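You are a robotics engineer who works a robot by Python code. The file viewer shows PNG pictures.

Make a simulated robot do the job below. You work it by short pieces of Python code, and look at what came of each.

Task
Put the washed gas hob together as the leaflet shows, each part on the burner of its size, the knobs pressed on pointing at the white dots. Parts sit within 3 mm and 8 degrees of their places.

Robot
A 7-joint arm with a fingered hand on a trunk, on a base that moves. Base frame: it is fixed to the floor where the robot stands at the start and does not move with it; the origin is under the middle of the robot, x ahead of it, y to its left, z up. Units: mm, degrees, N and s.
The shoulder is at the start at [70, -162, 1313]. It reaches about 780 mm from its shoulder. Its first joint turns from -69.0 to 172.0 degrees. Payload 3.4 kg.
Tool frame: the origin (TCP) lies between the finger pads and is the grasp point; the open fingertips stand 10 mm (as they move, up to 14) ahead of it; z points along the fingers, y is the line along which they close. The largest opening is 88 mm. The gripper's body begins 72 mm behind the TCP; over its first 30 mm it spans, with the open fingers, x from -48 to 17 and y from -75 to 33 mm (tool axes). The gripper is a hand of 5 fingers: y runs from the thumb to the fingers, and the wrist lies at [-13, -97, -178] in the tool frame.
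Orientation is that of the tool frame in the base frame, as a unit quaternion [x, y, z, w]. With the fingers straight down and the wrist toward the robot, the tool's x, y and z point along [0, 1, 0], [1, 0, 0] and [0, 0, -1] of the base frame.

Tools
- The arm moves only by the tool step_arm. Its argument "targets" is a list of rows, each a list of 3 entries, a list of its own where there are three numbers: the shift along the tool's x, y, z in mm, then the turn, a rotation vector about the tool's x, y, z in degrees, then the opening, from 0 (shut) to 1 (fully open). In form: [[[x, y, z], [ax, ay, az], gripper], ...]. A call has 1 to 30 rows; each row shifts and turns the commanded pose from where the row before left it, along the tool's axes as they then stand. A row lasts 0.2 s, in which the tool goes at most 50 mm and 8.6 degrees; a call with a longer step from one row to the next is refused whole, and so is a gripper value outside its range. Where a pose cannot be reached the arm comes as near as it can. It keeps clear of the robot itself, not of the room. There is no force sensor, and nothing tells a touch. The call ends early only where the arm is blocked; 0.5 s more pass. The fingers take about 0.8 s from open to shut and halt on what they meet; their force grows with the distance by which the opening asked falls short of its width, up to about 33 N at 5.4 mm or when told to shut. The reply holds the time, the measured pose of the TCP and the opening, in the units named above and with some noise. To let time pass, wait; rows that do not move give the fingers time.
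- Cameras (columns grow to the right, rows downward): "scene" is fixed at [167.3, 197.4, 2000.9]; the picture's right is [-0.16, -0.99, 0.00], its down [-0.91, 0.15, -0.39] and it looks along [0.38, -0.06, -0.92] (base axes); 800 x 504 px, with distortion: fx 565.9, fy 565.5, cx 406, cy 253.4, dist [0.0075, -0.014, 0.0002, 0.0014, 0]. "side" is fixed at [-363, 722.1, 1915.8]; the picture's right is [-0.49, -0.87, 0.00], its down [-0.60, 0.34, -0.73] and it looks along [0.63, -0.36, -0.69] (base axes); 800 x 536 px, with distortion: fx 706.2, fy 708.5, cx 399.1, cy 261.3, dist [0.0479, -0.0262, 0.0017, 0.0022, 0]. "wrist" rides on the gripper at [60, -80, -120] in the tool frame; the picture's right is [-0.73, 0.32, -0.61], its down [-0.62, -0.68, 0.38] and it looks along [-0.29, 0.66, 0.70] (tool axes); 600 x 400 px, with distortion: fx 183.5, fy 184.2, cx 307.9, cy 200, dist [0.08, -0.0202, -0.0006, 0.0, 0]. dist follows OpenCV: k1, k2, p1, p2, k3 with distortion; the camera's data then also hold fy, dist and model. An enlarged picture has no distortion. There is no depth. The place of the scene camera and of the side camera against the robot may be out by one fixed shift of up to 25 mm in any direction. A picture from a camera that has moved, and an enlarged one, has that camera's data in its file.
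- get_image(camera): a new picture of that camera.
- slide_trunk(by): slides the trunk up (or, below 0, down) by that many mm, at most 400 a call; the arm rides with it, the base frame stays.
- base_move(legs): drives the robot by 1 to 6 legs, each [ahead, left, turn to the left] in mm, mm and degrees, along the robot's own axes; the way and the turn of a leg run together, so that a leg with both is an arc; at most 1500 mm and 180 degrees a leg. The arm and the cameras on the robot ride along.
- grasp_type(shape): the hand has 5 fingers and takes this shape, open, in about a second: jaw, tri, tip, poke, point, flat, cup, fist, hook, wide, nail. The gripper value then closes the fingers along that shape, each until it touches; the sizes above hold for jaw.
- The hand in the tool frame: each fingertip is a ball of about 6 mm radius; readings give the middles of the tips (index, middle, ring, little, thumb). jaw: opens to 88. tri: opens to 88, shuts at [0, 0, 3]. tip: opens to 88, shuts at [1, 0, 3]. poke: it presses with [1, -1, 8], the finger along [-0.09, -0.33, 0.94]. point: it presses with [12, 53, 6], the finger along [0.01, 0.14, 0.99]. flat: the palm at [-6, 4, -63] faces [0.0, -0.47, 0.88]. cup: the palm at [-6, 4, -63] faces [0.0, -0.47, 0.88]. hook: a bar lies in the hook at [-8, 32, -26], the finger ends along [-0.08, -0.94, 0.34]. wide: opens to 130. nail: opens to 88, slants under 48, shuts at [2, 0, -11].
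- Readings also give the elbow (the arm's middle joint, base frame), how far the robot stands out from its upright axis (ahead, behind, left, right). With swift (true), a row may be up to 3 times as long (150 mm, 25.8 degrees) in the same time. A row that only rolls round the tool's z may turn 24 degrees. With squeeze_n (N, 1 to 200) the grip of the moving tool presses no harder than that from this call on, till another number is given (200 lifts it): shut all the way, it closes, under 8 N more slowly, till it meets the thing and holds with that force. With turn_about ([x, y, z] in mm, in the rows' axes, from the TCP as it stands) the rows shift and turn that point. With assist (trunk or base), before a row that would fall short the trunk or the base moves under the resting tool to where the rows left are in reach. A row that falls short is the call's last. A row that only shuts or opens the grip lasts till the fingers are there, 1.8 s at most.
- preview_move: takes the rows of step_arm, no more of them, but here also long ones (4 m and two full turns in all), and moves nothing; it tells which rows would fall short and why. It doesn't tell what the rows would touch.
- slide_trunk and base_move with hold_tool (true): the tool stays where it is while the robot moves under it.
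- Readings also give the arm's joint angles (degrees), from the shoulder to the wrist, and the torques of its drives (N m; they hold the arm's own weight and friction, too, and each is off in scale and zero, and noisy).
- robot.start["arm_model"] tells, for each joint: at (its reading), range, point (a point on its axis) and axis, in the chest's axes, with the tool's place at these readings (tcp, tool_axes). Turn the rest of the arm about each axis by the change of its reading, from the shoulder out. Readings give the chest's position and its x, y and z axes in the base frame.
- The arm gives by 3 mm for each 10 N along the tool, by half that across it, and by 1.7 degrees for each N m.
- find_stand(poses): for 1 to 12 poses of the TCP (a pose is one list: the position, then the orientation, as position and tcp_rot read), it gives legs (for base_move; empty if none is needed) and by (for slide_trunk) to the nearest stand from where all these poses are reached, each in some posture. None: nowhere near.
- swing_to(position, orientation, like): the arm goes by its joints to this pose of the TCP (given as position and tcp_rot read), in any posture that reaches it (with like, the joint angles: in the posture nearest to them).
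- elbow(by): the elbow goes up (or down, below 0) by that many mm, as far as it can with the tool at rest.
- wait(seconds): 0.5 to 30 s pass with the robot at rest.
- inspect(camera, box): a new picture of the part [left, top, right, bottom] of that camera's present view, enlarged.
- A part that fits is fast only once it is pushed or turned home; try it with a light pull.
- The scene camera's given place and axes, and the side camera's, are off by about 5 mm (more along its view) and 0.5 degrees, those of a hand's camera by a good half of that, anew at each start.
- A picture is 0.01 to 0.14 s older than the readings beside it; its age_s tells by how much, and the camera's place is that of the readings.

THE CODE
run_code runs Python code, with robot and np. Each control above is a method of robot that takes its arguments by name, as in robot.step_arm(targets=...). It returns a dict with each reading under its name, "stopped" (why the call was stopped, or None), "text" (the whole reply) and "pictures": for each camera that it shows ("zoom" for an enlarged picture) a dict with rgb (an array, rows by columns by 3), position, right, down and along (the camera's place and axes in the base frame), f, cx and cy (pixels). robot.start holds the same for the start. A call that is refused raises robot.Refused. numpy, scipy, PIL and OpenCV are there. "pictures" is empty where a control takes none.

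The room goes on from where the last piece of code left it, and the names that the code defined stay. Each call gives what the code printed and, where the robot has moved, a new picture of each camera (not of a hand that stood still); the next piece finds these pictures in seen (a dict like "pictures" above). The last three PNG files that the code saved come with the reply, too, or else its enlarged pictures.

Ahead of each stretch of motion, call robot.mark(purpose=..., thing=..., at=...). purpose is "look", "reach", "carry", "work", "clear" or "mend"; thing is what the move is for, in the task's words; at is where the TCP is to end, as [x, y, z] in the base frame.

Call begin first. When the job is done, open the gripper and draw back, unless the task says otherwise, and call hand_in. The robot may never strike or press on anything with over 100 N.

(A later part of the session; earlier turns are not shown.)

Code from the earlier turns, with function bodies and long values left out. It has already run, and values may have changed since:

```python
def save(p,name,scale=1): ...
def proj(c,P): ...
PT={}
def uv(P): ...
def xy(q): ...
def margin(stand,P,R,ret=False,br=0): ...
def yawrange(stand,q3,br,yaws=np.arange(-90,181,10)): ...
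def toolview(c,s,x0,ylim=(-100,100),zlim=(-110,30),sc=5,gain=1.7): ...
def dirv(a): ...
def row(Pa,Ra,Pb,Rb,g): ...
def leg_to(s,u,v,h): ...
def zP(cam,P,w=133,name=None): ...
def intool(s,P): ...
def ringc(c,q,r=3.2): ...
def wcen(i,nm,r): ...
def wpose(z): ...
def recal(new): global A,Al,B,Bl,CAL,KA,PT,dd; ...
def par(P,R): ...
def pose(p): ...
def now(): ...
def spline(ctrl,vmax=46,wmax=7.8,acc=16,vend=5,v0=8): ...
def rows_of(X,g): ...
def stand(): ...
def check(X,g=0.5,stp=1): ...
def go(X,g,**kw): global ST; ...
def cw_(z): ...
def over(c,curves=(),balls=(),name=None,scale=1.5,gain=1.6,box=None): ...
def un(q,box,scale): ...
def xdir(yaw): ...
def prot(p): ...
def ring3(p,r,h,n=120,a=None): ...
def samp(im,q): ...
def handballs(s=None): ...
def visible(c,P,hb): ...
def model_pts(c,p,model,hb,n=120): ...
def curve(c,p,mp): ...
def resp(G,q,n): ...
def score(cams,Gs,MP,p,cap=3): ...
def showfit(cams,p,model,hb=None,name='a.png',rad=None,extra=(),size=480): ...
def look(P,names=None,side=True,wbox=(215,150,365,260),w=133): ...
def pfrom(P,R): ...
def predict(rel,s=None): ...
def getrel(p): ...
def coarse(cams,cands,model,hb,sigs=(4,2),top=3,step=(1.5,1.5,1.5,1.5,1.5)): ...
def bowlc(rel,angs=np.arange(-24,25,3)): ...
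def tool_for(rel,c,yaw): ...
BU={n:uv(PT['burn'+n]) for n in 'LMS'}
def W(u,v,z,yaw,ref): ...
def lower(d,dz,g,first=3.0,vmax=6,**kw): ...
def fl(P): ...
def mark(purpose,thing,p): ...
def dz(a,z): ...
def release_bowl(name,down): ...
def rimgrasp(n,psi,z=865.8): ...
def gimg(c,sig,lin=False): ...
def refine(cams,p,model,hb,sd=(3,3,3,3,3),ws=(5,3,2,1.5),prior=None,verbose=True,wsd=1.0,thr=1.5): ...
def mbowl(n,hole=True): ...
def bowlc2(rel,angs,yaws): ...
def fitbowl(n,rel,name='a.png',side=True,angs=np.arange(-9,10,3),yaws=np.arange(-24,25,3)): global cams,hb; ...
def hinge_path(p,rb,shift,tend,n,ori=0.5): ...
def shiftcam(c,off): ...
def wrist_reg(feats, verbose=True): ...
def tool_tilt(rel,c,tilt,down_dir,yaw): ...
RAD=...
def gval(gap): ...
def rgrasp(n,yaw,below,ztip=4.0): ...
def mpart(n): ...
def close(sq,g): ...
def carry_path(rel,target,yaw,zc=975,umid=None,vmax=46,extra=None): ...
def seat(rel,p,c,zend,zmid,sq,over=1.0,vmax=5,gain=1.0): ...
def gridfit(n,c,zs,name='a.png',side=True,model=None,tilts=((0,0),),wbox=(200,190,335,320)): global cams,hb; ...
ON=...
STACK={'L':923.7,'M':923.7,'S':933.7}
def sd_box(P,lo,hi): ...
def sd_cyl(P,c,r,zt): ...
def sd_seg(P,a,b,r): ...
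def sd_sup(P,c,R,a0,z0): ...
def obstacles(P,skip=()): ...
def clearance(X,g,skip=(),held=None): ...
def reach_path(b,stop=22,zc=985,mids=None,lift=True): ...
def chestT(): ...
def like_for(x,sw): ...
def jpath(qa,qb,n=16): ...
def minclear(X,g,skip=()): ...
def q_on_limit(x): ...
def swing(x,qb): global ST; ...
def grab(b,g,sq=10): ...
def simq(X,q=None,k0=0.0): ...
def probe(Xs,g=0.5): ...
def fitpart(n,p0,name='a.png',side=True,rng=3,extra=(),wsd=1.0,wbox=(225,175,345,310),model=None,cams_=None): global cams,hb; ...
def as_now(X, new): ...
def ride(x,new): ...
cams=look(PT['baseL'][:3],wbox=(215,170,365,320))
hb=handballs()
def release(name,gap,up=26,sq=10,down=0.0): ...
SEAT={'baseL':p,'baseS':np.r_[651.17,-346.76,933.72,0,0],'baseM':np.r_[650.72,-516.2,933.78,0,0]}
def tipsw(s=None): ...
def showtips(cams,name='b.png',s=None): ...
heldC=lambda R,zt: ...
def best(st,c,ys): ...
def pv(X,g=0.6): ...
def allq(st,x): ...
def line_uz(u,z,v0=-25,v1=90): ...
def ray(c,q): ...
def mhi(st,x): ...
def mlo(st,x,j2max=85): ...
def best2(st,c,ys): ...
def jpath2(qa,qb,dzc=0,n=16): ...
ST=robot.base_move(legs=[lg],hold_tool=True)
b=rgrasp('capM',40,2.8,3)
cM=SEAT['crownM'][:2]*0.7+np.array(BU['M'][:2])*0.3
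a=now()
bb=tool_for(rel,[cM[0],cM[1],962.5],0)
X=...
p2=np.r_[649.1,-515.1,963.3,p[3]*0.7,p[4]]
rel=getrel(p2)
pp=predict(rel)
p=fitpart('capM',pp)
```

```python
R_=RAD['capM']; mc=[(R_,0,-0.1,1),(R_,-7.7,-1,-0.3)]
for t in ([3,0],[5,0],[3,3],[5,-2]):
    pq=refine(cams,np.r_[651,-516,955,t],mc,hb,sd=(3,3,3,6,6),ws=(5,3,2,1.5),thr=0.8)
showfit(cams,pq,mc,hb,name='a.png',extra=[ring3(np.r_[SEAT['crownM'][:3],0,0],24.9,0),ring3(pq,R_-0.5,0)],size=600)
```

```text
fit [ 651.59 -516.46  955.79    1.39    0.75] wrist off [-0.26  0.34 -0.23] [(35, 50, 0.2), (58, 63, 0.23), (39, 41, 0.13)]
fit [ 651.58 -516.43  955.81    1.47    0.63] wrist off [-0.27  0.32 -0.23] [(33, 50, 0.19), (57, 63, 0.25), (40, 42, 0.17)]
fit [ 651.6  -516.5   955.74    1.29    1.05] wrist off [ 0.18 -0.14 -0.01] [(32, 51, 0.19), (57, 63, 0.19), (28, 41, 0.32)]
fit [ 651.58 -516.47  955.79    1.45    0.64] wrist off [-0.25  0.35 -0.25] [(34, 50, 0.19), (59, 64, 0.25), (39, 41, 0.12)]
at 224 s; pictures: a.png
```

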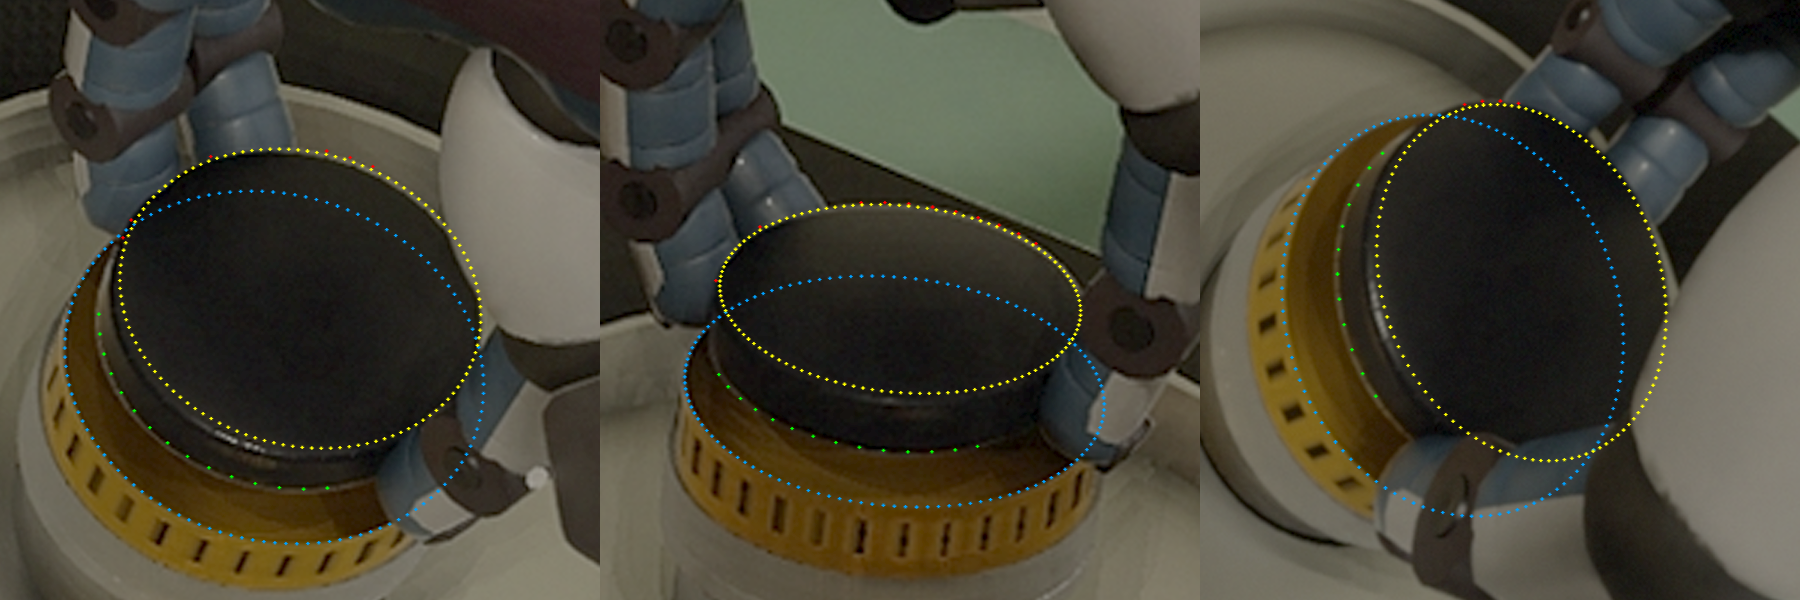

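```python
release('medium black cap',56,up=22,sq=9)
p=fitpart('capM',np.r_[cM,951.8,0,0],extra=[ring3(np.r_[SEAT['crownM'][:3],0,0],24.9,0)]); print(p)
```

```text
t 225.8 at [ 653.82 -517.89  972.5    -0.02   -0.82    0.43] err  w 55.8 q [53.0, 74.0, -53.5, 69.6, 86.6, -49.8, -9.0]
tips [[7.4, 34.5, 4.4], [-8.1, 32.8, 4.2], [0.0, -33.4, 3.0]]
fit [ 651.05 -513.7   951.05   -1.61    2.99] wrist off [ 0.11 -1.28 -1.22] [(54, 94, 0.35), (89, 110, 0.37), (76, 85, 0.26)]
[ 651.05 -513.7   951.05   -1.61    2.99]
at 226 s; pictures: scene, wrist, side, a.png
```

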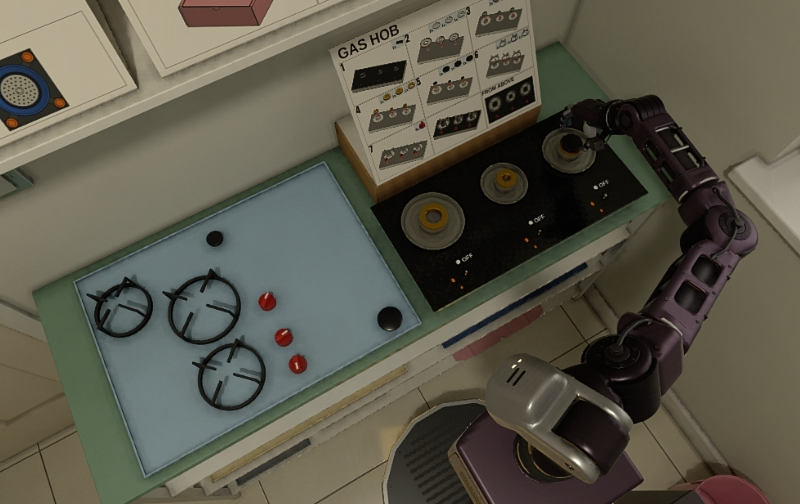

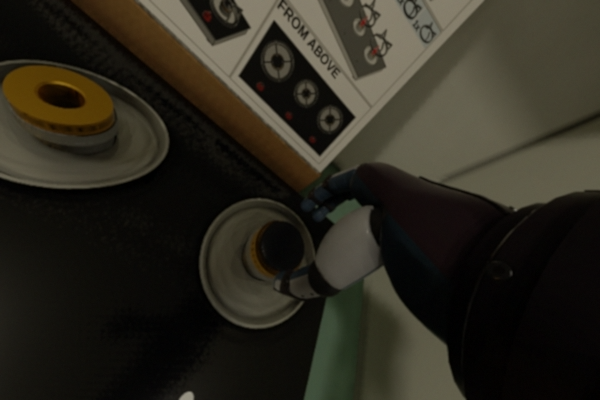

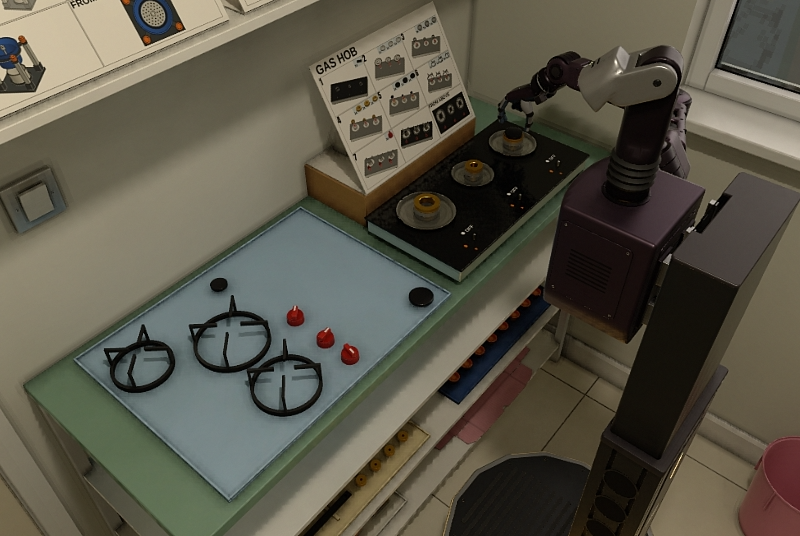

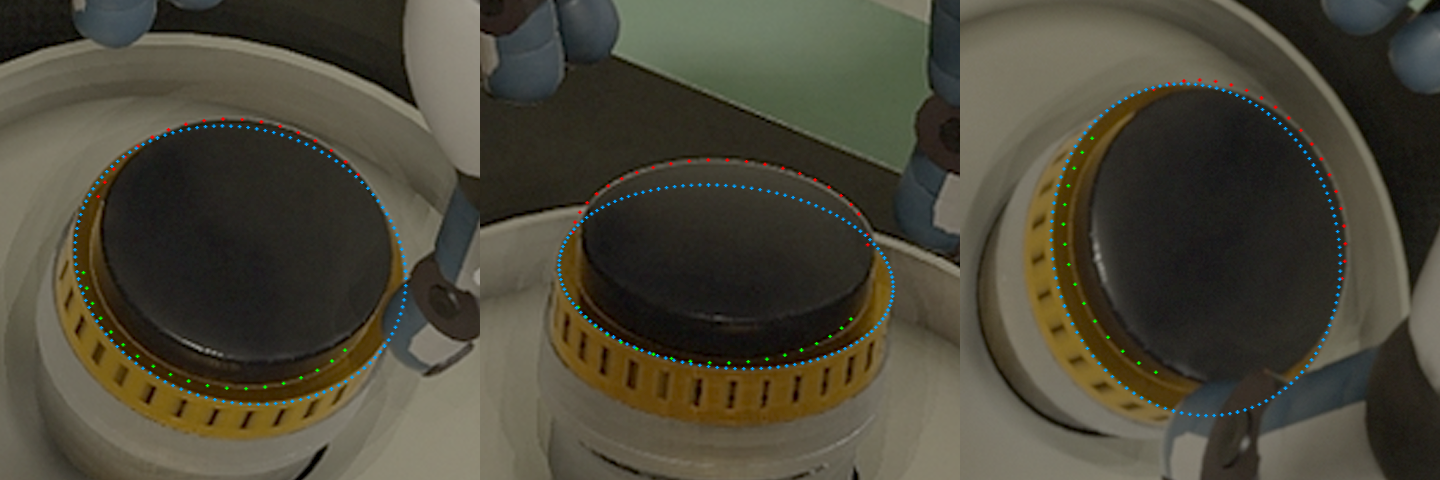

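```python
mc=[(R_,0,-0.1,1),(R_,-7.3,-1,-0.3)]
pq=refine(cams,np.r_[650.8,-515.6,951.6,0,0],mc,hb,sd=(3,3,1,1,1),ws=(2.5,2,1.5),thr=0.8)
showfit(cams,pq,mc,hb,name='a.png',extra=[ring3(pq,R_-0.5,0)],size=600)
```

```text
fit [ 650.95 -515.61  950.66    0.76    0.77] wrist off [ 0.08 -0.18 -1.01] [(57, 93, 0.29), (99, 105, 0.27), (48, 85, 0.23)]
at 226 s; pictures: a.png
```

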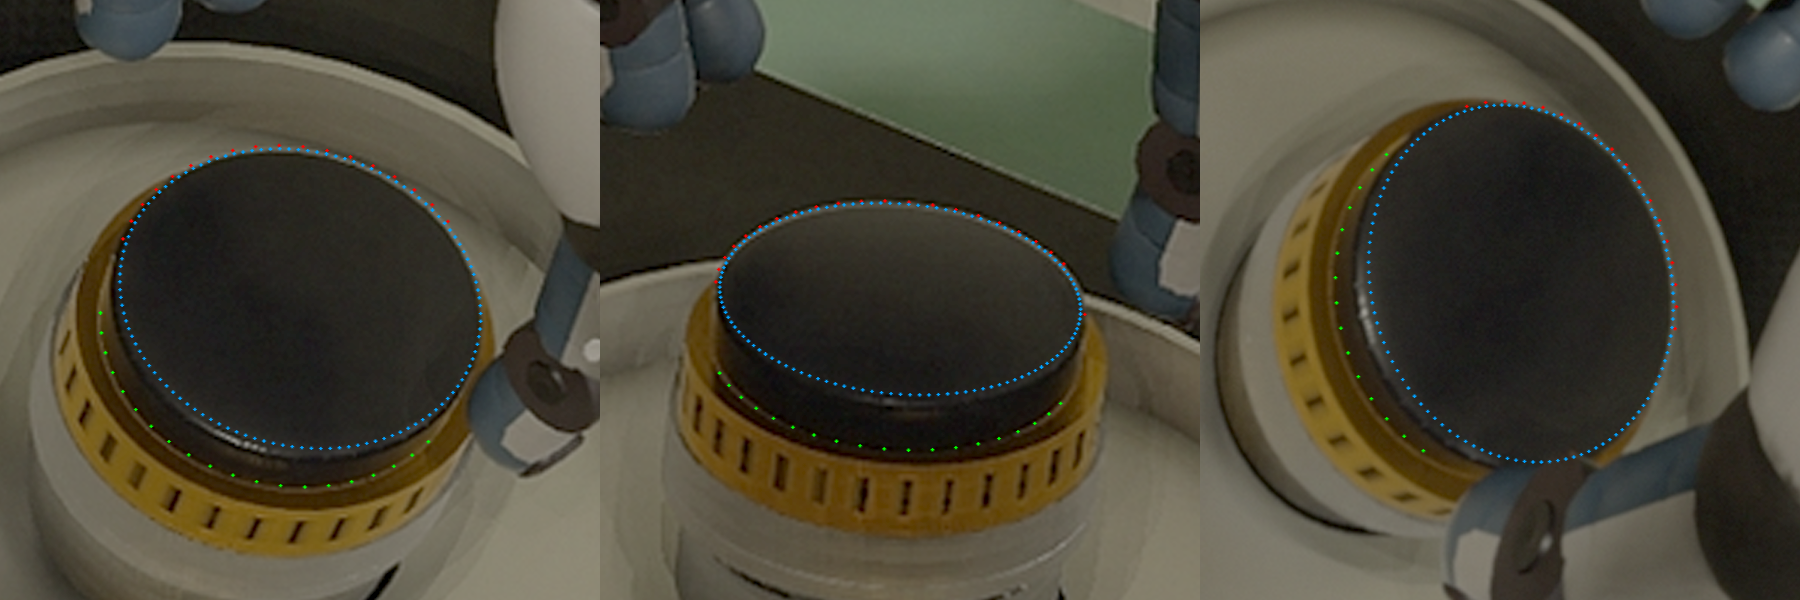

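```python
SEAT['capM']=pq; ON['capM']=False; STACK['M']=951
_mpart0=mpart
def mpart(n):
    if n[:3]=='cap': return [(RAD[n]-0.2,0,-0.1,1),(RAD[n],-7.2,-1,-0.3)]
    return _mpart0(n)
b=rgrasp('capL',85,2.8,3); a=now()
X=spline([a,a+np.r_[-2,15,10,0,0,0],np.r_[630,-340,1005,22,0,0],np.r_[580,-120,1000,60,0,0],np.r_[b[0]+4,b[1]-6,955,b[3:]],dz(b,38),dz(b,18)],vend=4)
g=np.linspace(gval(56),gval(63),len(X)-1); print(b); check(X,g); clearance(X,g,skip=('capL',))
```

```text
[523.87  10.52 868.22  85.     0.     0.  ]
rows 16 margins [34, 34, 33, 32, 32, 31, 31, 30, 28, 26, 25, 24, 25, 27, 30, 31, 32]
every row is in reach
clear [((9, 0.0), 'stackM'), ((24, 16.0), 'hob')]
at 226 s; pictures: scene, wrist, side
```

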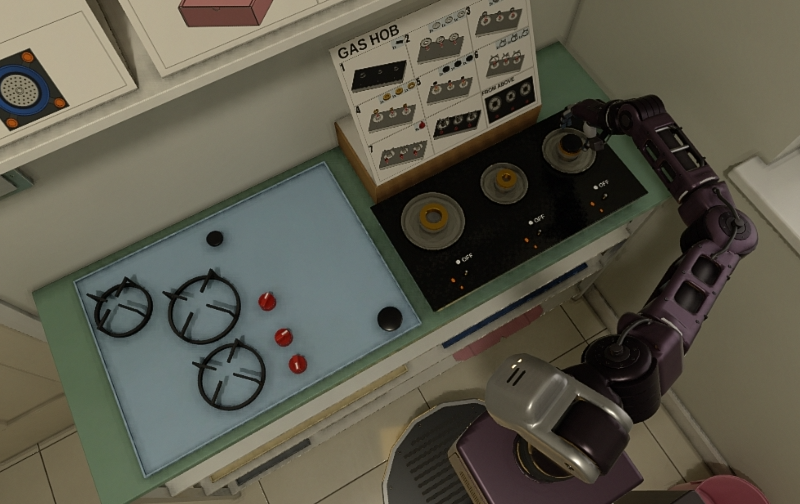

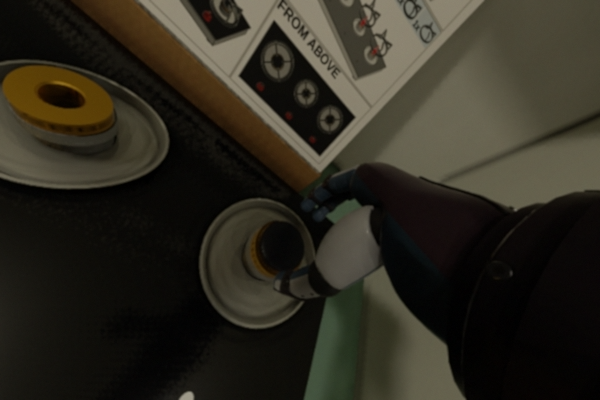

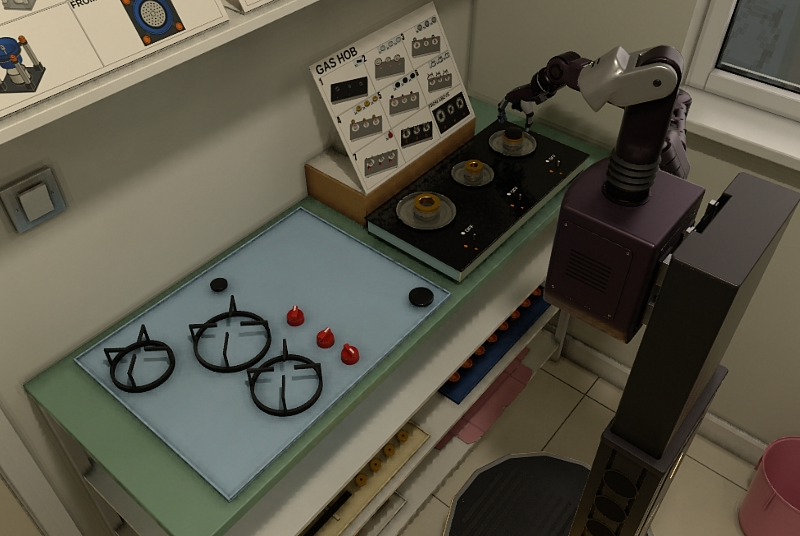

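```python
clearance(np.array([dz(b,18),b]),gval(63),skip=('capL',))
mark('reach','large black cap',b)
go(X,g); print(uv(ST['elbow']))
p0=np.r_[uv(PT['capL']),0,0]
p=fitpart('capL',p0); print(p, p0)
```

```text
clear [((24, 1.0), 'hob')]
t 229.9 at [523.69  11.88 884.4   84.99  -0.13   0.1 ] err [-0.17  1.35 -1.82 -0.01 -0.13  0.1 ] w 62.5 q [52.1, 33.7, -74.3, 110.6, 68.2, -58.3, -15.8]
tips [[7.4, 37.3, 4.0], [-6.8, 37.1, 4.2], [0.2, -36.6, 3.1]]
[ 422.89 -323.3  1060.4 ]
fit [525.79   9.18 866.73  -0.11   0.05] wrist off [-0.06 -0.04  0.02] [(18, 56, 0.62), (72, 77, 0.23), (27, 69, 0.36)]
[525.79   9.18 866.73  -0.11   0.05] [524.86  10.44 868.02   0.     0.  ]
at 230 s; pictures: scene, wrist, side, a.png
```

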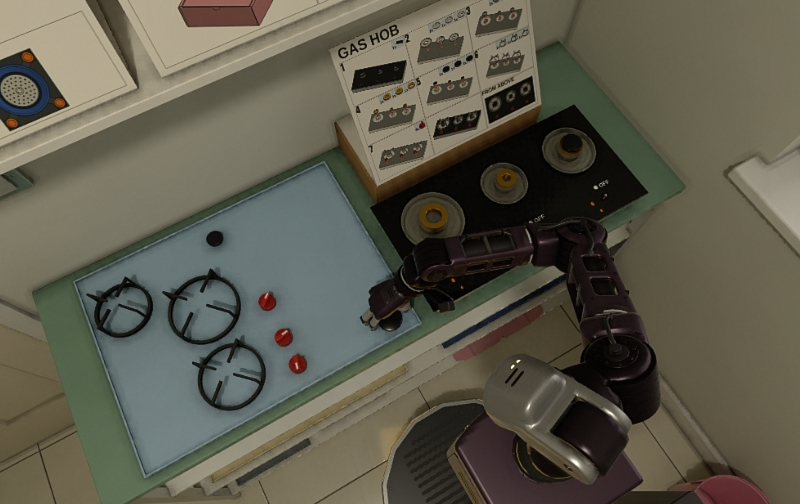

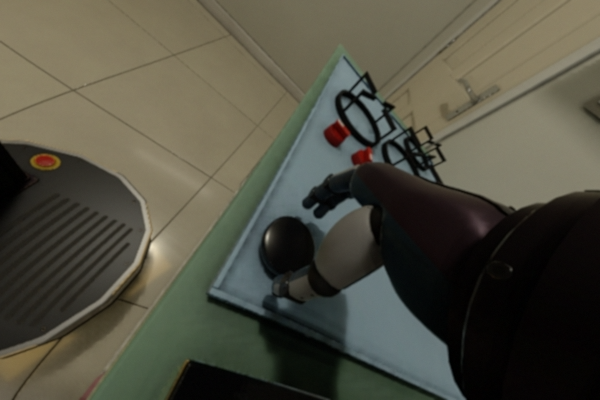

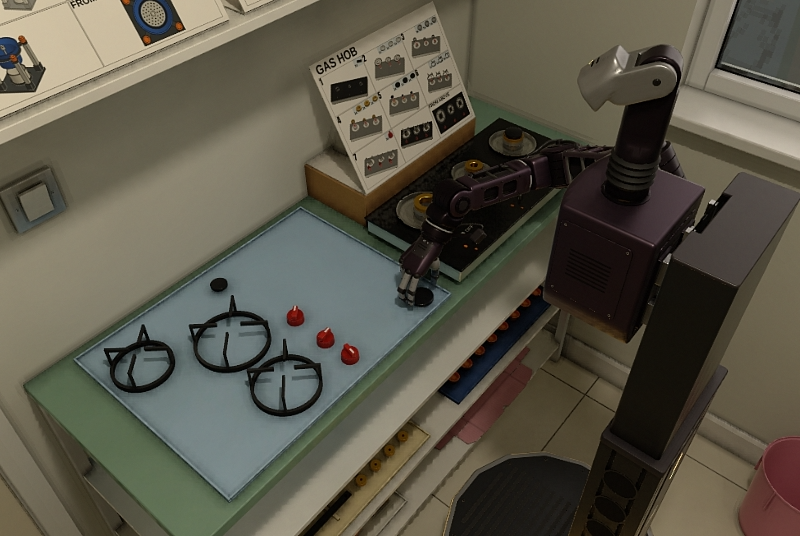

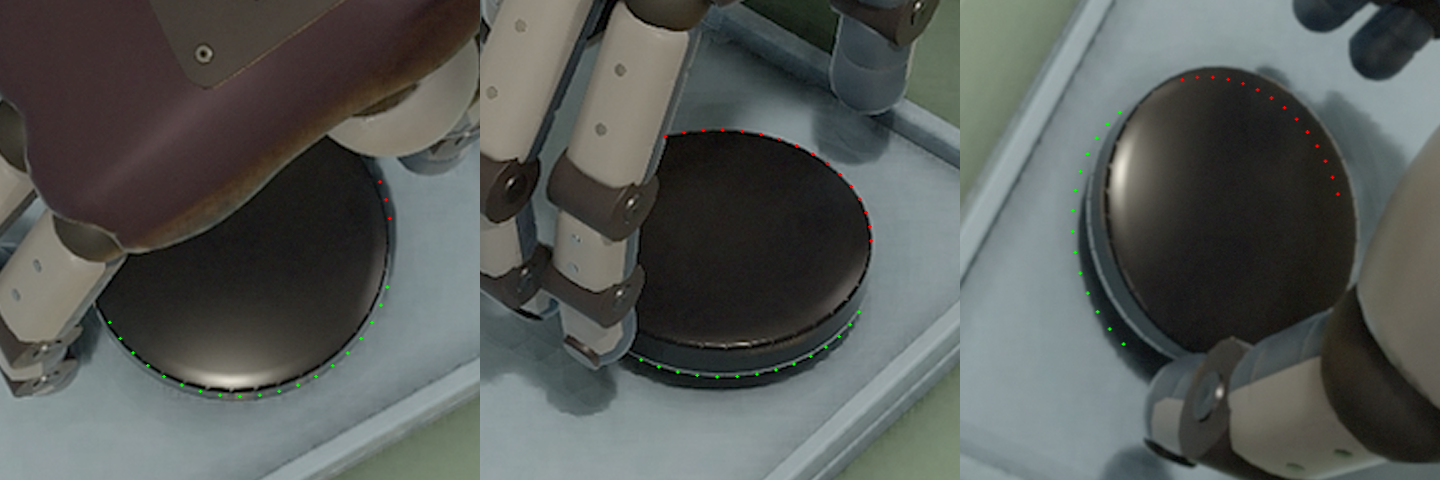

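```python
def handoff(n,p0,cam,rng=4):
    m=mpart(n); G=gimg(cam,1.3,True); mp=model_pts(cam,p0,m,hb,90); s=np.arange(-rng,rng+0.01,0.5)
    D=np.array([(a,b,c) for a in s for b in s for c in s]); q,nn=curve(cam,p0,mp)
    Jm=np.stack([proj(cam,xy(p0[:3]+e))[0]-proj(cam,xy(p0[:3]))[0] for e in np.eye(3)]); sh=D@Jm; sc=np.zeros(len(D))
    for i in range(0,len(D),200):
        Q=q[None]+sh[i:i+200,None]; sc[i:i+200]=np.minimum(resp(G,Q,np.broadcast_to(nn[None],Q.shape)),4).mean(1)
    sc-=0.01*(D**2).sum(1); o=D[sc.argmax()]; return o
o=handoff('capL',p0,cams[-1]); print(o)
showfit([cams[0],cams[1],shiftcam(cams[2],o)],p0,mpart('capL'),hb,name='a.png',extra=[ring3(p0,25.4,0)])
```

```text
[1.5 0.5 1. ]
at 230 s; pictures: a.png
```

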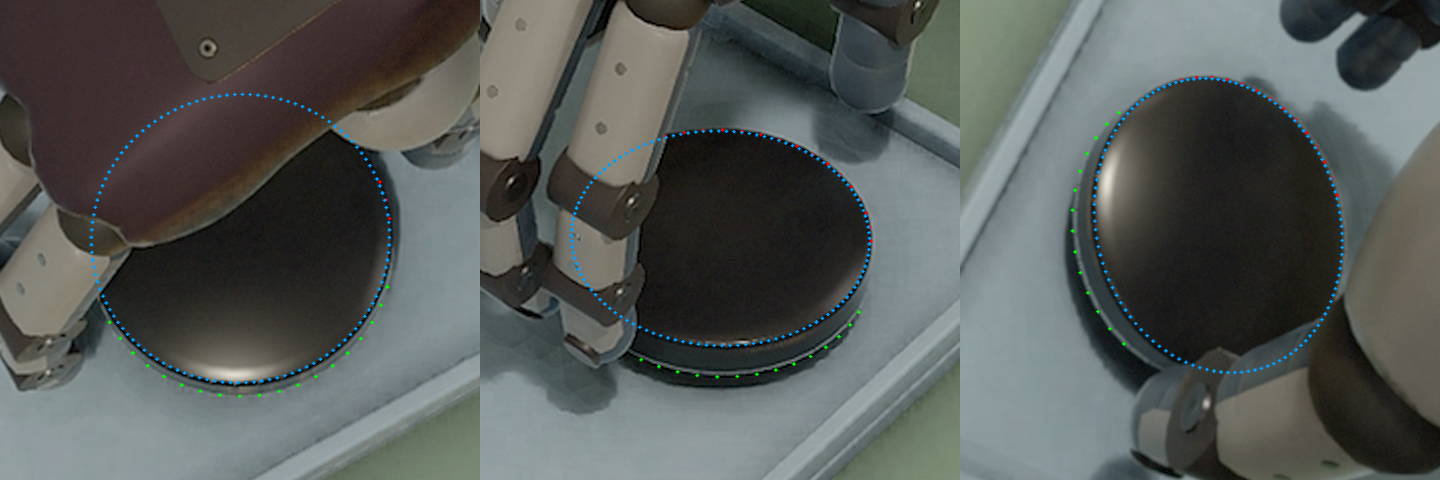

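```python
grab(b+np.r_[1.3,0.3,0.2,0,0,0],gval(63),9)
p=fitpart('capL',p0,rng=1.8); rel=getrel(p); print(rel[0], handoff('capL',p,cams[-1]))
cL=SEAT['crownL'][:2]*0.75+np.array(BU['L'][:2])*0.25; a=now()
bb=tool_for(rel,[cL[0],cL[1],961.5],45)
X=spline([a,dz(a,40),np.r_[a[0]+4,a[1]-4,965,a[3:]],np.r_[590,-80,1000,65,0,0],np.r_[bb[0]-6,bb[1]+8,990,bb[3:]],bb],vmax=42,acc=14,v0=6,vend=4)
check(X,0); clearance(X,gval(47),skip=('capL','stackL'),held=heldC(26,rel[0][2]))
```

```text
t 232.6 at [525.88   9.45 869.9   84.99  -0.13   0.1 ] err  w 44.5 q [50.7, 33.7, -74.9, 108.6, 67.8, -56.6, -17.9]
tips [[6.5, 28.3, 3.0], [-8.2, 27.4, 2.7], [-0.4, -29.9, 1.9]]
fit [524.66   8.34 868.25  -0.76   0.81] wrist off [0.55 0.55 0.12] [(28, 44, 0.21), (52, 56, 0.24), (21, 43, 0.57)]
[ 1.12 -1.22  1.65] [1.5 0.  1.5]
rows 11 margins [35, 33, 31, 28, 27, 28, 29, 32, 32, 33, 34, 35]
every row is in reach
clear [((26, 0.0), 'hob')]
at 233 s; pictures: scene, wrist, side, a.png
```

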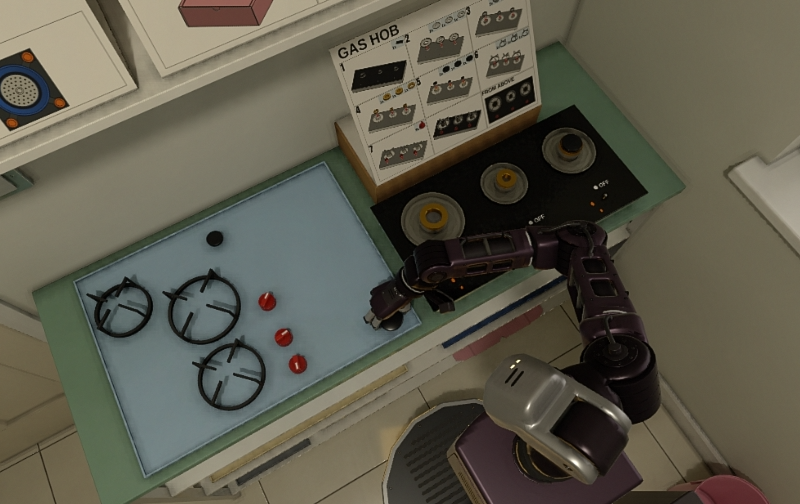

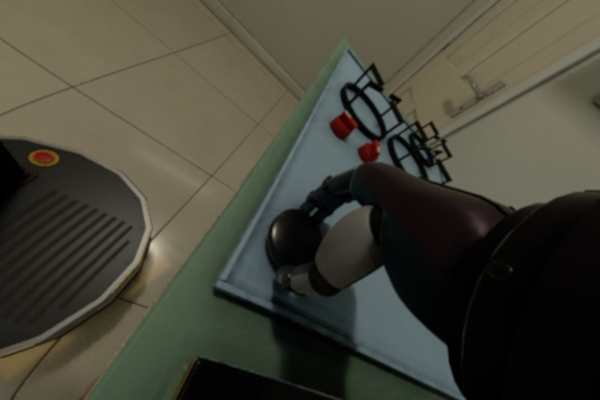

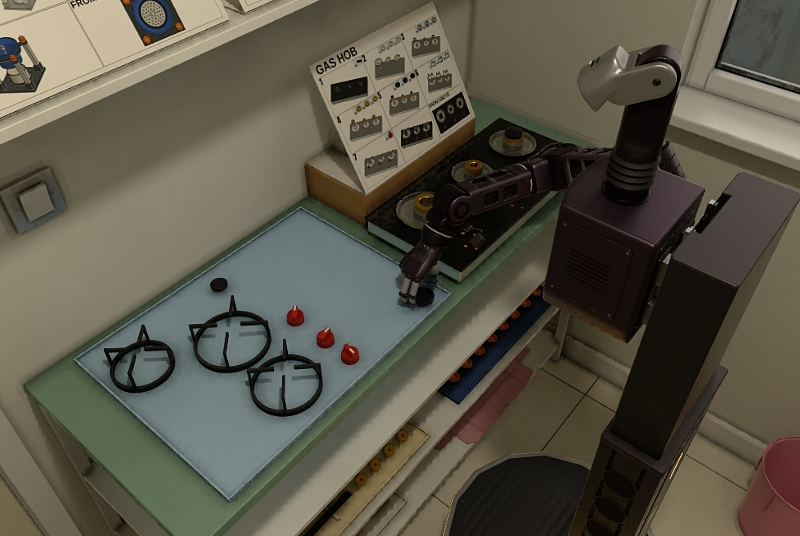

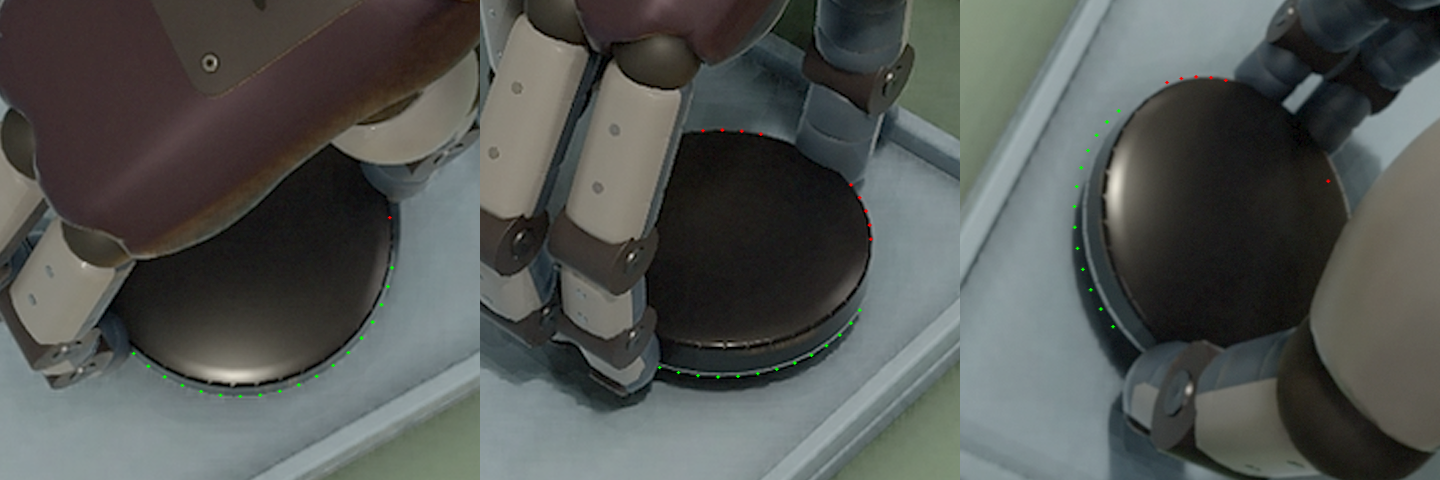

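```python
rel=getrel(np.r_[p[:3]+[1.0,0,1.0],0,0]); bb=tool_for(rel,[cL[0],cL[1],961.5],45)
X=spline([a,dz(a,40),np.r_[a[0]+4,a[1]-4,965,a[3:]],np.r_[590,-80,1000,65,0,0],np.r_[bb[0]-6,bb[1]+8,990,bb[3:]],bb],vmax=42,acc=14,v0=6,vend=4)
mark('carry','large black cap',dz(bb,-9))
go(X,0,squeeze_n=9)
pp=predict(rel); print(pp)
p=fitpart('capL',pp,extra=[ring3(np.r_[SEAT['crownL'][:3],0,0],28.9,0)]); print(cL, handoff('capL',p,cams[-1]))
```

```text
t 235.5 at [ 652.88 -165.76  962.6    45.12   -0.21   -0.42] err [ 0.67  0.12  0.45  0.12 -0.08 -0.52] w 44.5 q [59.0, 52.7, -62.3, 103.1, 72.1, -58.8, 0.2]
tips [[6.5, 28.3, 3.0], [-7.9, 27.3, 2.8], [-0.4, -29.9, 1.9]]
[ 652.   -166.47  961.94   -0.31   -0.43]
fit [ 650.12 -166.56  961.54   -0.8    -1.59] wrist off [ 1.23 -1.28  0.02] [(48, 48, 0.19), (73, 86, 0.35), (47, 48, 0.15)]
[ 651.32 -166.59] [ 0.5 -1.   0.5]
at 235 s; pictures: scene, wrist, side, a.png
```

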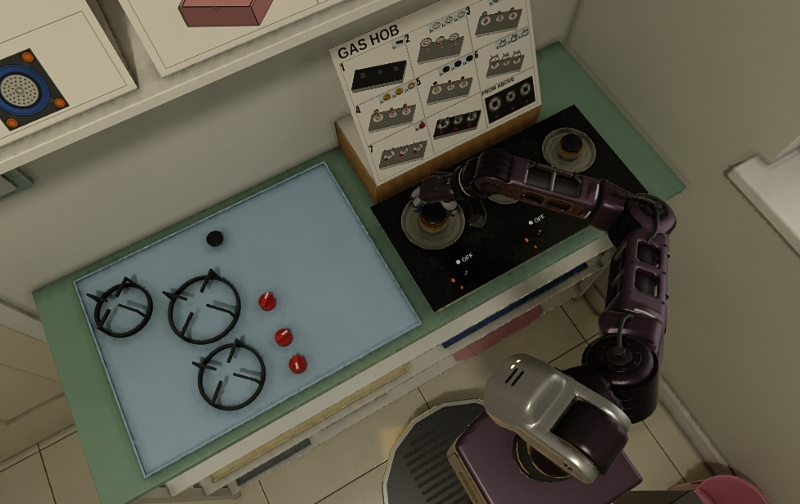

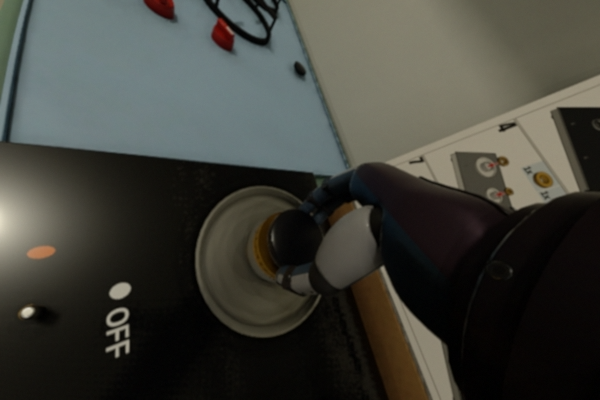

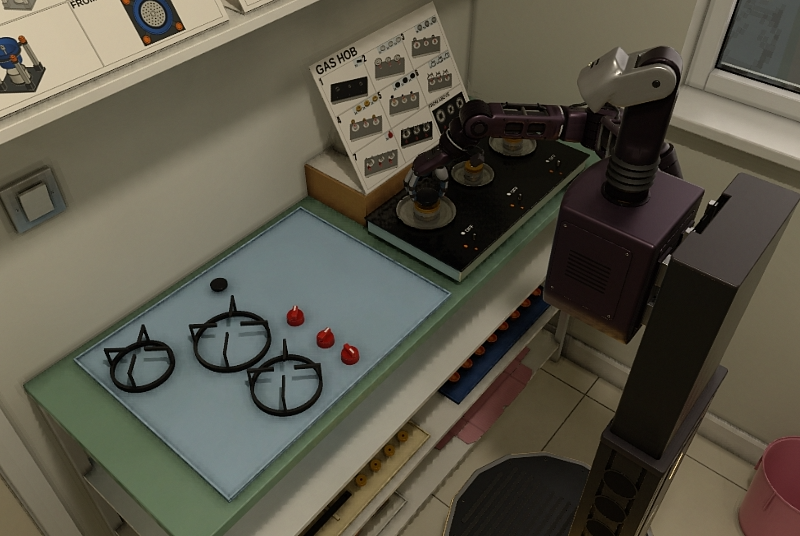

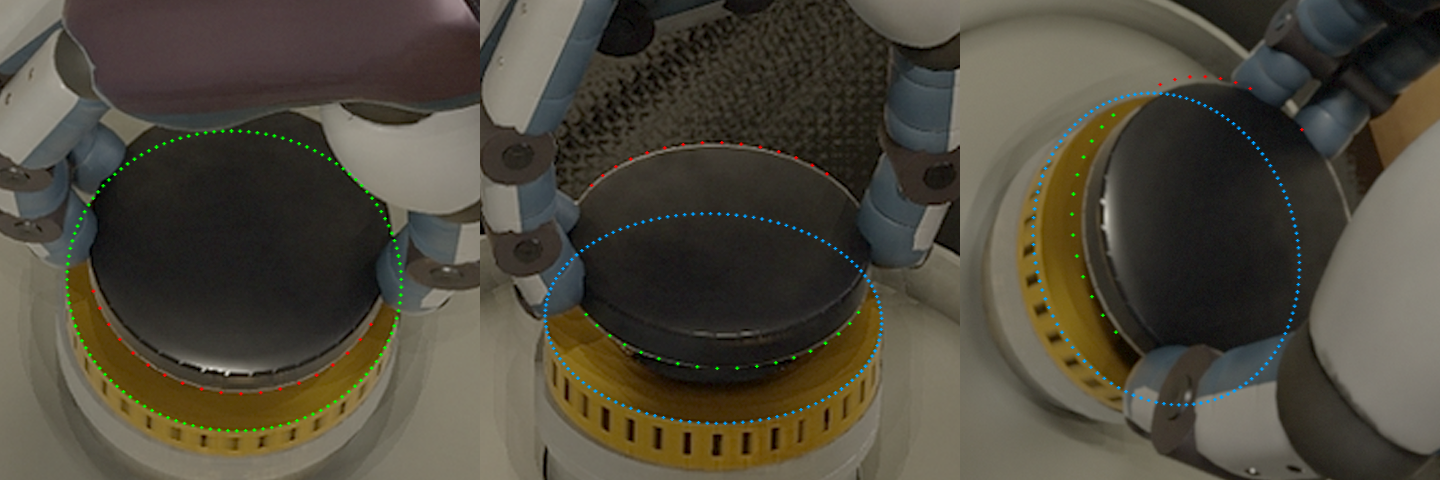

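```python
p2=np.r_[p[:3],p[3:]*0.7]; rel=getrel(p2)
seat(rel,p2,cL,952.2,957.5,9,over=0.0,vmax=4)
pp=predict(rel); print(pp)
pq=fitpart('capL',pp,rng=1.8,extra=[ring3(np.r_[SEAT['crownL'][:3],0,0],28.9,0)])
```

```text
corr [ 1.23 -0.04 -4.09  0.    0.39  1.19]
t 236.5 at [ 652.96 -165.25  954.3    45.12   -0.01    1.06] err [-1.14  0.54  1.09 -0.   -0.19  0.29] w 44.5 q [58.3, 52.0, -62.4, 101.3, 73.3, -58.3, -1.1]
tips [[6.1, 27.5, 3.0], [-7.9, 27.3, 2.8], [-0.4, -29.9, 1.9]]
[9.64, 2.6, 5.05, 1.53, -0.07, 0.5, 0.11]
[ 650.18 -166.04  953.29    0.34    0.08]
fit [ 652.24 -166.31  952.92   -0.92    0.39] wrist off [ 0.15 -0.25 -0.11] [(39, 46, 0.49), (81, 85, 0.31), (36, 44, 0.23)]
at 236 s; pictures: scene, wrist, side, a.png
```

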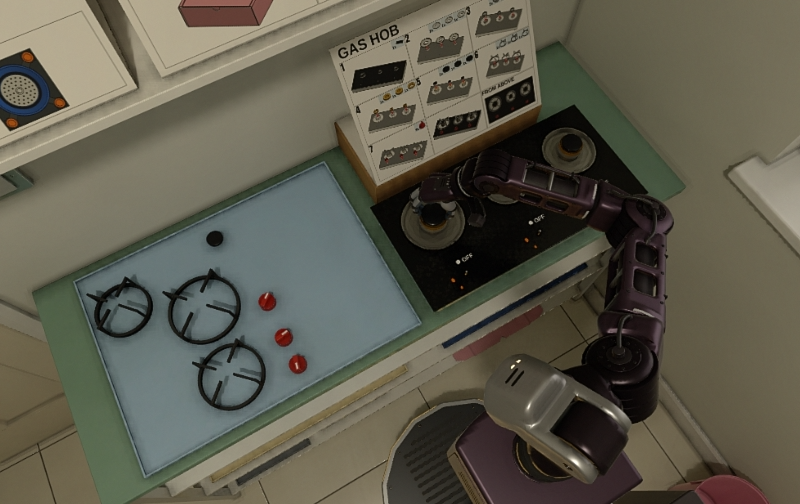

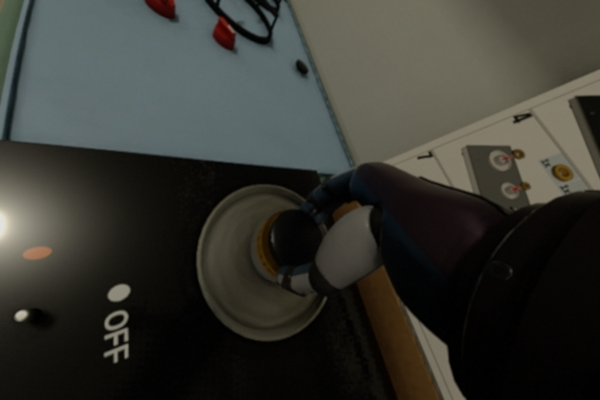

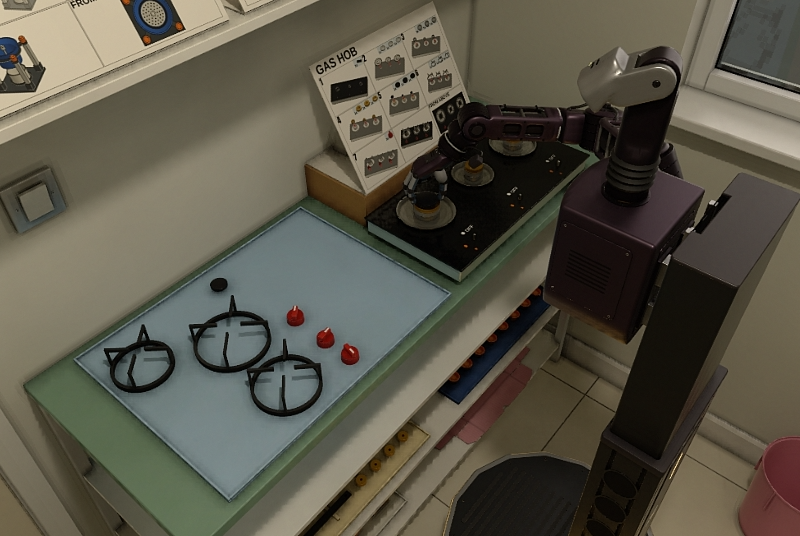

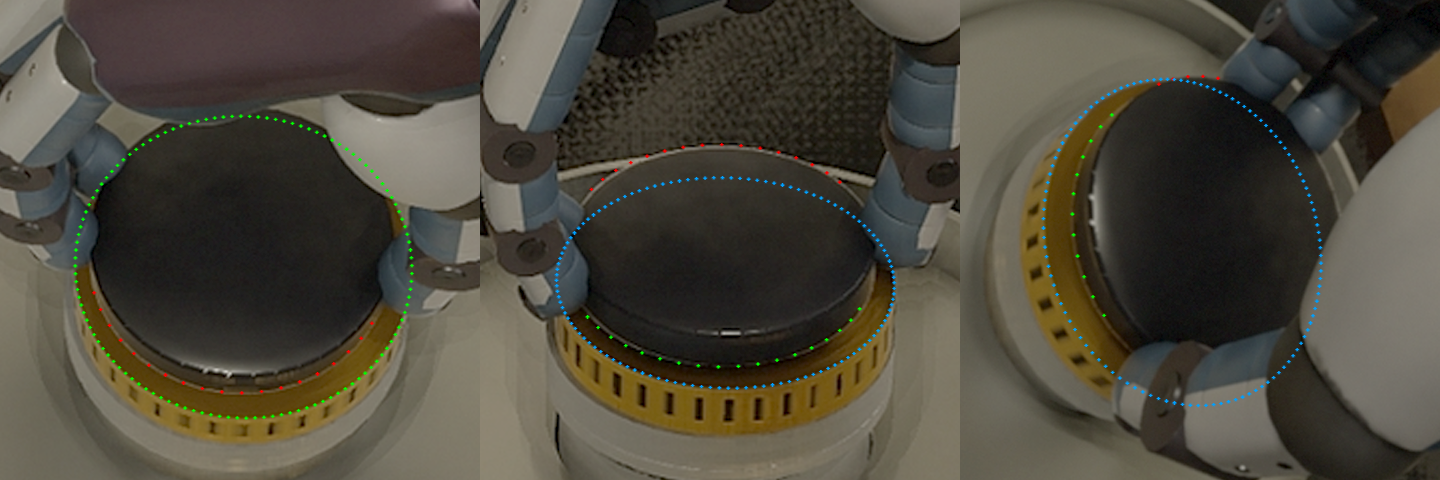

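```python
release('large black cap',62,up=22,sq=9)
cams=look(xy(np.r_[cL,950.7]),wbox=(225,175,345,310)); hb=handballs()
pq=refine(cams,np.r_[651.9,-166.4,950.7,0,0],mpart('capL'),hb,sd=(3,3,1,1,1),ws=(2.5,2,1.5),thr=0.8)
showfit(cams,pq,mpart('capL'),hb,name='a.png',extra=[ring3(pq,25.4,0)])
ims=[]
for n in ('supS','supM','supL'):
    c=uv(PT[n]); ims.append([zP(k,xy([c[0],c[1],890]),110 if k=='scene' else 125) for k in ('scene','side')]); print(n,c)
gm=lambda c:(255*(c['rgb']/255.)**(1/1.7)).astype(np.uint8)
save(np.vstack([np.hstack([gm(x[0])[:500],gm(x[1])[:500]]) for x in ims]),'b.png'); SUPIM=ims
```

```text
t 238.5 at [ 652.68 -163.44  976.     45.12   -0.01    1.06] err  w 60.1 q [60.5, 52.3, -61.4, 102.5, 74.6, -61.0, 0.0]
tips [[8.4, 36.3, 2.9], [-8.1, 35.6, 2.3], [0.5, -37.2, 1.8]]
fit [ 651.1  -166.31  951.38    0.18    0.3 ] wrist off [ 0.78 -0.39  0.31] [(86, 106, 0.41), (93, 112, 0.5), (15, 72, 0.24)]
supS [820.58 482.51 866.87]
supM [580.36 340.23 865.73]
supL [737.54 335.12 866.75]
at 238 s; pictures: scene, wrist, side, a.png, b.png
```

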